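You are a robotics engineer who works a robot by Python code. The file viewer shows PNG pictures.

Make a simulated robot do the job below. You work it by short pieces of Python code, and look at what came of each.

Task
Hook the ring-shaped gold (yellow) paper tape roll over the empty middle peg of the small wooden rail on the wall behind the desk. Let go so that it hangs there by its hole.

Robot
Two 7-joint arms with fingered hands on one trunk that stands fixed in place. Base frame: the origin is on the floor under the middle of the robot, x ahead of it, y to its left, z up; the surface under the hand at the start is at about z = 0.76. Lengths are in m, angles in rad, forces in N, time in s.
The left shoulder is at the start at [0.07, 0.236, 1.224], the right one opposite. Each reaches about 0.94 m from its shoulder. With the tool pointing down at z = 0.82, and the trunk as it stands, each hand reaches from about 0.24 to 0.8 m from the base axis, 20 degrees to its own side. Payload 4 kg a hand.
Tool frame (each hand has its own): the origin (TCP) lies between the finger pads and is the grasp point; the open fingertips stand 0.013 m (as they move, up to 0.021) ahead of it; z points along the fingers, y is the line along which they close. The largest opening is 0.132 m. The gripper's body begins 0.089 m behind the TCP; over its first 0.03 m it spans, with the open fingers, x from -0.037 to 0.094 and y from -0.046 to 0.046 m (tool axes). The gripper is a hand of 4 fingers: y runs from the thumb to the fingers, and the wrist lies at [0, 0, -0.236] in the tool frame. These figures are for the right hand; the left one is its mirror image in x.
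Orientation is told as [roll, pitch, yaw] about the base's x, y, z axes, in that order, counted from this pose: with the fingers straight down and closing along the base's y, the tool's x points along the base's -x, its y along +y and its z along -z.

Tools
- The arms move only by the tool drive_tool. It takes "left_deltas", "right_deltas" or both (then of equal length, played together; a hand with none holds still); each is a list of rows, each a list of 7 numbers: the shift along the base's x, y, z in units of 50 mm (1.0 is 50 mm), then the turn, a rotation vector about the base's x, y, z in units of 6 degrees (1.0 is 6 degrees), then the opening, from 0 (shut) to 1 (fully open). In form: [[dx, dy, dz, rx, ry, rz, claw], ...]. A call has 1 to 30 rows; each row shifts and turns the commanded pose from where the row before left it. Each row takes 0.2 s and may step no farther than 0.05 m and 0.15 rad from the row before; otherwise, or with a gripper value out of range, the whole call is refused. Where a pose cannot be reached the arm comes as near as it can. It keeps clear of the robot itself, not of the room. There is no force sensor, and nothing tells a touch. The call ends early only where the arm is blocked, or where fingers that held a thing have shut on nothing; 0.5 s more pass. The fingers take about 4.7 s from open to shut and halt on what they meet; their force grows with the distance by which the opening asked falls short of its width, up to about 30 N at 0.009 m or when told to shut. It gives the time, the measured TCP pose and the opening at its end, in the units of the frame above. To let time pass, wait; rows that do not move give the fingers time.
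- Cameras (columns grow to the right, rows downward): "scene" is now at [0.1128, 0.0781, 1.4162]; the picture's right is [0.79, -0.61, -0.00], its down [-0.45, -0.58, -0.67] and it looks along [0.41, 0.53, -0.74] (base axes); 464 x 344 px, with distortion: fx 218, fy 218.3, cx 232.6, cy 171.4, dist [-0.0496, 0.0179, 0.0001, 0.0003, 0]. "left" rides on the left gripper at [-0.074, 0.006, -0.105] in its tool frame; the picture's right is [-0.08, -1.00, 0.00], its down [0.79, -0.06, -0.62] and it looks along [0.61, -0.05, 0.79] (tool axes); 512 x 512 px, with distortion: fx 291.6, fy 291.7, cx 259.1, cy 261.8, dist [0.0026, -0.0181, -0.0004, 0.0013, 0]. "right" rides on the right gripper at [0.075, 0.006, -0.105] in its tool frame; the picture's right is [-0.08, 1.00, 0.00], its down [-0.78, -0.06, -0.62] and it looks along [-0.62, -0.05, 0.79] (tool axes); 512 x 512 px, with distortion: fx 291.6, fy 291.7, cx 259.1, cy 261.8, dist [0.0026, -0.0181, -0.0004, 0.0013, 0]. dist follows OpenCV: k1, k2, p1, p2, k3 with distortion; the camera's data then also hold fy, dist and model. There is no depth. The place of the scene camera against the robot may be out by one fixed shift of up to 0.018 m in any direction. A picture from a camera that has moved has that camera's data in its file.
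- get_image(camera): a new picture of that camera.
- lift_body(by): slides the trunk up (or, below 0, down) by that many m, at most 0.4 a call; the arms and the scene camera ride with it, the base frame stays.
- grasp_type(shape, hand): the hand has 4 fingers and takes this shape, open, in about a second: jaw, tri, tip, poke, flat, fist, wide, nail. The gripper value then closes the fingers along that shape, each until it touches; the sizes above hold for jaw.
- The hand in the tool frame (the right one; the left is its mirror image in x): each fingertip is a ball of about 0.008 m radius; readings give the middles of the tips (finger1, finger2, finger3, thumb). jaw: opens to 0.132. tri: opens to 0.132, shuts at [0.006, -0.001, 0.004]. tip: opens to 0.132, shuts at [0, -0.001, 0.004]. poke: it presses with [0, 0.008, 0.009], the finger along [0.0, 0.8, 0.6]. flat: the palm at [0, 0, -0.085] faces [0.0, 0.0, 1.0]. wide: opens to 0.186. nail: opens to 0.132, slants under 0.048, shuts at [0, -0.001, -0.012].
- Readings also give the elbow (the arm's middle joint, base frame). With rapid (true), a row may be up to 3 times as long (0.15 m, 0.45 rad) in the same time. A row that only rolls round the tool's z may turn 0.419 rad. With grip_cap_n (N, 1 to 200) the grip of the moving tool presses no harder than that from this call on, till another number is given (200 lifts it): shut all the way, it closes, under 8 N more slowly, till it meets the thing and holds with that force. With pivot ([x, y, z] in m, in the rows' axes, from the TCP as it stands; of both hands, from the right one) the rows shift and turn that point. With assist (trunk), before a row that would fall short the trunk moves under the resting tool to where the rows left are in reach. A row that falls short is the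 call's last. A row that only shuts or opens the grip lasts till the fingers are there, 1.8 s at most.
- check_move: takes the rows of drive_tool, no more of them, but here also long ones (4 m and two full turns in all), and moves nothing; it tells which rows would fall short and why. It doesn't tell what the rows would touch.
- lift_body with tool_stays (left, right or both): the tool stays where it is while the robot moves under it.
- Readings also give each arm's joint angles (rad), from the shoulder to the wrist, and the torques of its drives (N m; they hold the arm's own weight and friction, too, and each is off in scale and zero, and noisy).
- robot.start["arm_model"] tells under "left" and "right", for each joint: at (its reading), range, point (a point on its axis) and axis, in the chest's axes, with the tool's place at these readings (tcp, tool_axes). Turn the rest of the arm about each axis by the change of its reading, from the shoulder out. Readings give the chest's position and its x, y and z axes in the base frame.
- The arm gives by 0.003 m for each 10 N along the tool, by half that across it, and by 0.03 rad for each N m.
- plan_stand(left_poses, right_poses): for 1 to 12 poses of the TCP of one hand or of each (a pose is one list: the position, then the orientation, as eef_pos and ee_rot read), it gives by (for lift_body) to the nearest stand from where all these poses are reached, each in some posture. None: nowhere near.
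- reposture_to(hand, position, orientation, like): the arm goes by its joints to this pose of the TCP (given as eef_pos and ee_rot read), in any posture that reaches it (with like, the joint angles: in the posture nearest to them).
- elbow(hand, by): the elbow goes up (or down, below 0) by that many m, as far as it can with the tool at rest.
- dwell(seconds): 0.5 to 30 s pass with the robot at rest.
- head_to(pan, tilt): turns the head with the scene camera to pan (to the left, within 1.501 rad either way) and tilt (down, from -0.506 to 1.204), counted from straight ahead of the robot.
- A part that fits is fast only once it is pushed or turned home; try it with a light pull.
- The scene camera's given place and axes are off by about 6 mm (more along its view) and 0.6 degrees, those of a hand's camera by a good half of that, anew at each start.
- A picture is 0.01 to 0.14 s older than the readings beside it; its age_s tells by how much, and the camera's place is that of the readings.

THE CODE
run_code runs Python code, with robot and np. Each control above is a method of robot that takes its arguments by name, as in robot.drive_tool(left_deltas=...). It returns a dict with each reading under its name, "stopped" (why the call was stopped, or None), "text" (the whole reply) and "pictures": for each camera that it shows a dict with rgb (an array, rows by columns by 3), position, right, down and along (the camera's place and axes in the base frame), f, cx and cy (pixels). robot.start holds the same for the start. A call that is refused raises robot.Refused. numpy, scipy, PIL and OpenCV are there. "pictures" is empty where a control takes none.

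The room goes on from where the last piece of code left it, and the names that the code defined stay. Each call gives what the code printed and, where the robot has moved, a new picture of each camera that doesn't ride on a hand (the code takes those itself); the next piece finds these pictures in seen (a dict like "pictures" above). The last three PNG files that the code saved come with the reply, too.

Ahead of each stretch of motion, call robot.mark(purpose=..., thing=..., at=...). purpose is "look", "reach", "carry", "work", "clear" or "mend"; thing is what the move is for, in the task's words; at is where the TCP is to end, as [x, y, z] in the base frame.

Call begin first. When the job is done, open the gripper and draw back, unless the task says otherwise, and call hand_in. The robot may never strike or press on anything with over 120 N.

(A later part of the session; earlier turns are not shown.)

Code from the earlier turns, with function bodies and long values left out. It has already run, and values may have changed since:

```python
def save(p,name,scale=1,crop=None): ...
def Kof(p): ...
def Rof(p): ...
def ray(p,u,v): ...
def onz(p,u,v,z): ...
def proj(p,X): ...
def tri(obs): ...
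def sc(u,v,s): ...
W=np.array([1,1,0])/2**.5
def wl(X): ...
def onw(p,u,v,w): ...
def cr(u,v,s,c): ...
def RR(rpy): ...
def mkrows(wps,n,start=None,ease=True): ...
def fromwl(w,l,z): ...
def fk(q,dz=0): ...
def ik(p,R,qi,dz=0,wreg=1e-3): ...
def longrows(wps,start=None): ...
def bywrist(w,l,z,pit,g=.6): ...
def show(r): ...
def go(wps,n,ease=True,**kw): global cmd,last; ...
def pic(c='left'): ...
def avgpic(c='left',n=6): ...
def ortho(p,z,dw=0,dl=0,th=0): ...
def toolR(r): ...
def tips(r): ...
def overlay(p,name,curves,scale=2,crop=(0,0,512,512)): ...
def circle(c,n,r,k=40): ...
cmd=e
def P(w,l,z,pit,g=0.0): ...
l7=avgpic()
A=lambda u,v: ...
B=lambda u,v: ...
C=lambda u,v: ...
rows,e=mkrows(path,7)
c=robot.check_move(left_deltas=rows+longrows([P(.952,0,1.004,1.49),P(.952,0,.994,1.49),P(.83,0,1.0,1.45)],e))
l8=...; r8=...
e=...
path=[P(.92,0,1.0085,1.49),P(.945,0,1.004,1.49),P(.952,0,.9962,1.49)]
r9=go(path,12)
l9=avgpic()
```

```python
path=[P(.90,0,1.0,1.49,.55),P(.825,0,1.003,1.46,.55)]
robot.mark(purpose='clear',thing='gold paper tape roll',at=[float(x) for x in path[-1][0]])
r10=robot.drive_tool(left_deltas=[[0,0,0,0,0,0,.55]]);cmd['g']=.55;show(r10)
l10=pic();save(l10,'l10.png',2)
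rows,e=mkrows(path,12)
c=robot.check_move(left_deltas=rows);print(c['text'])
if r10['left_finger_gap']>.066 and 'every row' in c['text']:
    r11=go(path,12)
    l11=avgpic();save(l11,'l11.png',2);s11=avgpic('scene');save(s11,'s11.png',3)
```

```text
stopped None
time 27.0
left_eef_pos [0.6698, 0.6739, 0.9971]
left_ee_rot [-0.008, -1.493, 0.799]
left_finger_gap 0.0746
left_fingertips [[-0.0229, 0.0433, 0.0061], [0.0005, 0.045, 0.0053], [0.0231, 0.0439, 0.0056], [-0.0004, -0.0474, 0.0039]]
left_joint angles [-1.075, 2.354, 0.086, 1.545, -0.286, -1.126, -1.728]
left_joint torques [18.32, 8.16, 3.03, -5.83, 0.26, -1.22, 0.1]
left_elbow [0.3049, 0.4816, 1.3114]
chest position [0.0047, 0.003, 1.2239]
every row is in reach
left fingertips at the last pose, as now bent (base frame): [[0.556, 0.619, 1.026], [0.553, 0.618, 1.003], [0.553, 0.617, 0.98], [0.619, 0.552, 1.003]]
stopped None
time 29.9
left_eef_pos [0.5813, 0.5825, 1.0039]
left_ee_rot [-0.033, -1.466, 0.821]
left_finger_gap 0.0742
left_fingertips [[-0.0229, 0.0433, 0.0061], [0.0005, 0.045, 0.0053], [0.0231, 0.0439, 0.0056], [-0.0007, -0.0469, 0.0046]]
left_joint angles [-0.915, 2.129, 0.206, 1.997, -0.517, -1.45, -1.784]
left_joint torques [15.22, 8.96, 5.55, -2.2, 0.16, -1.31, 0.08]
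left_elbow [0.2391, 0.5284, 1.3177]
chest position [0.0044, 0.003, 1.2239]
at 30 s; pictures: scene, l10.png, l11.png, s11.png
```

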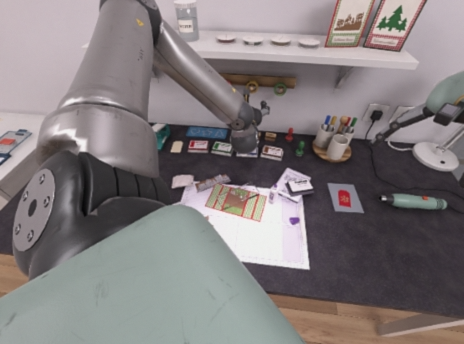

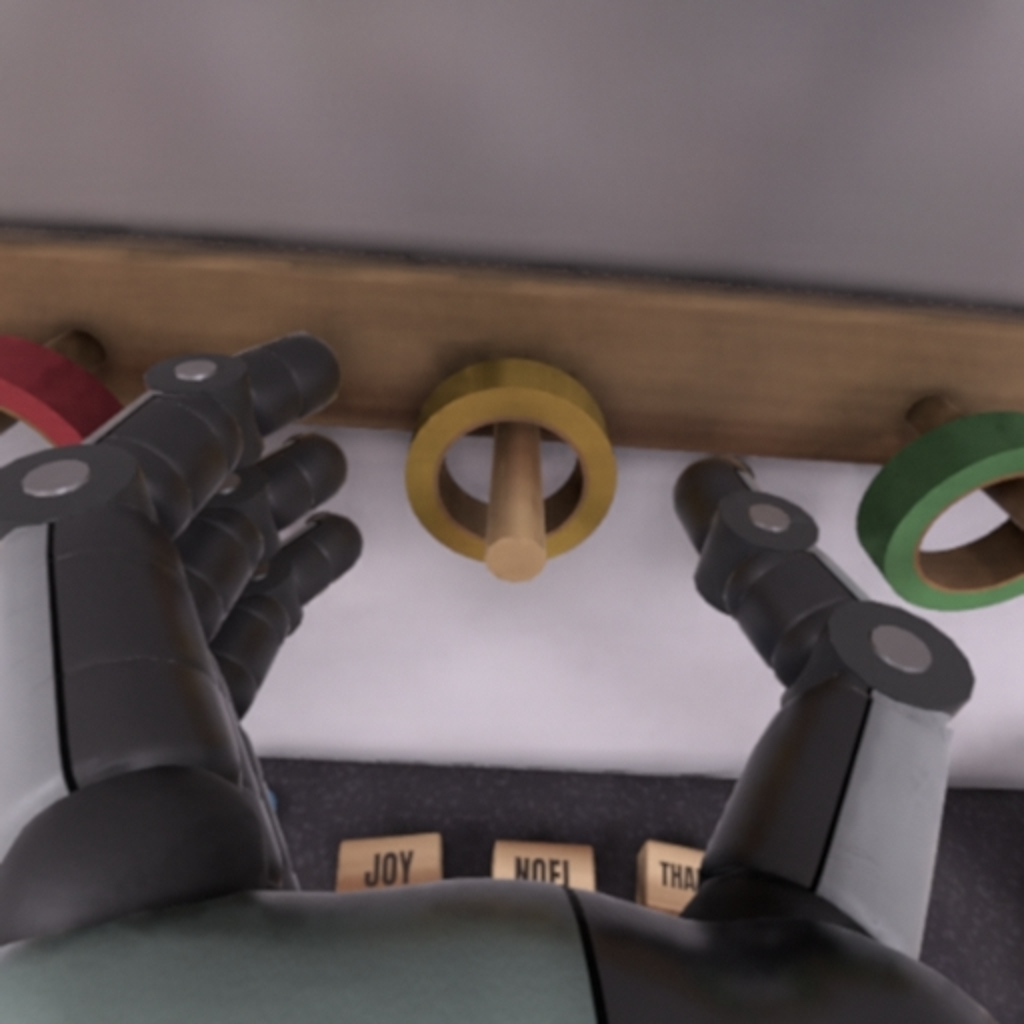

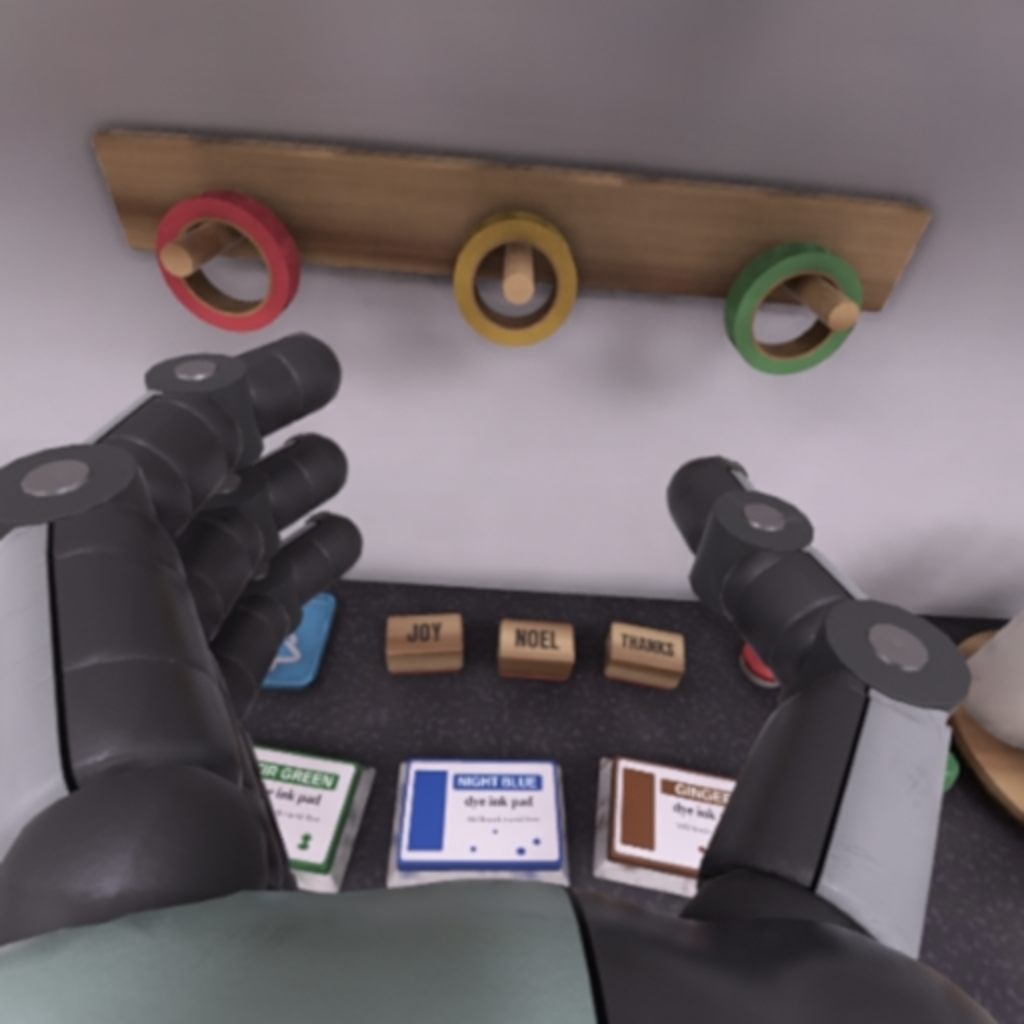

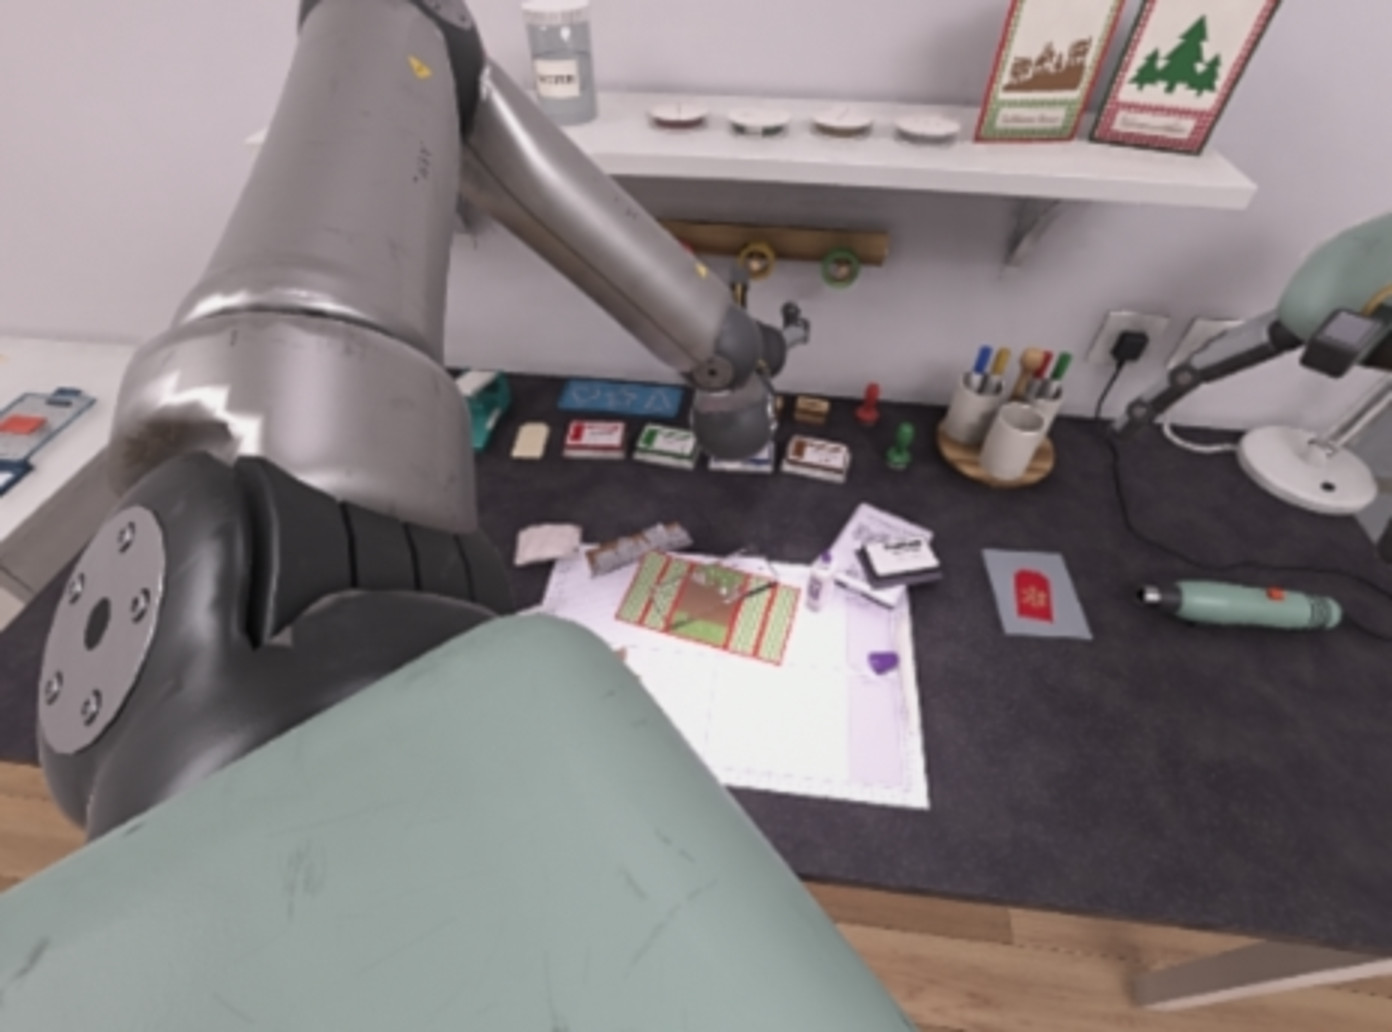

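Request:
hand_in()

```text
Handed in.
```

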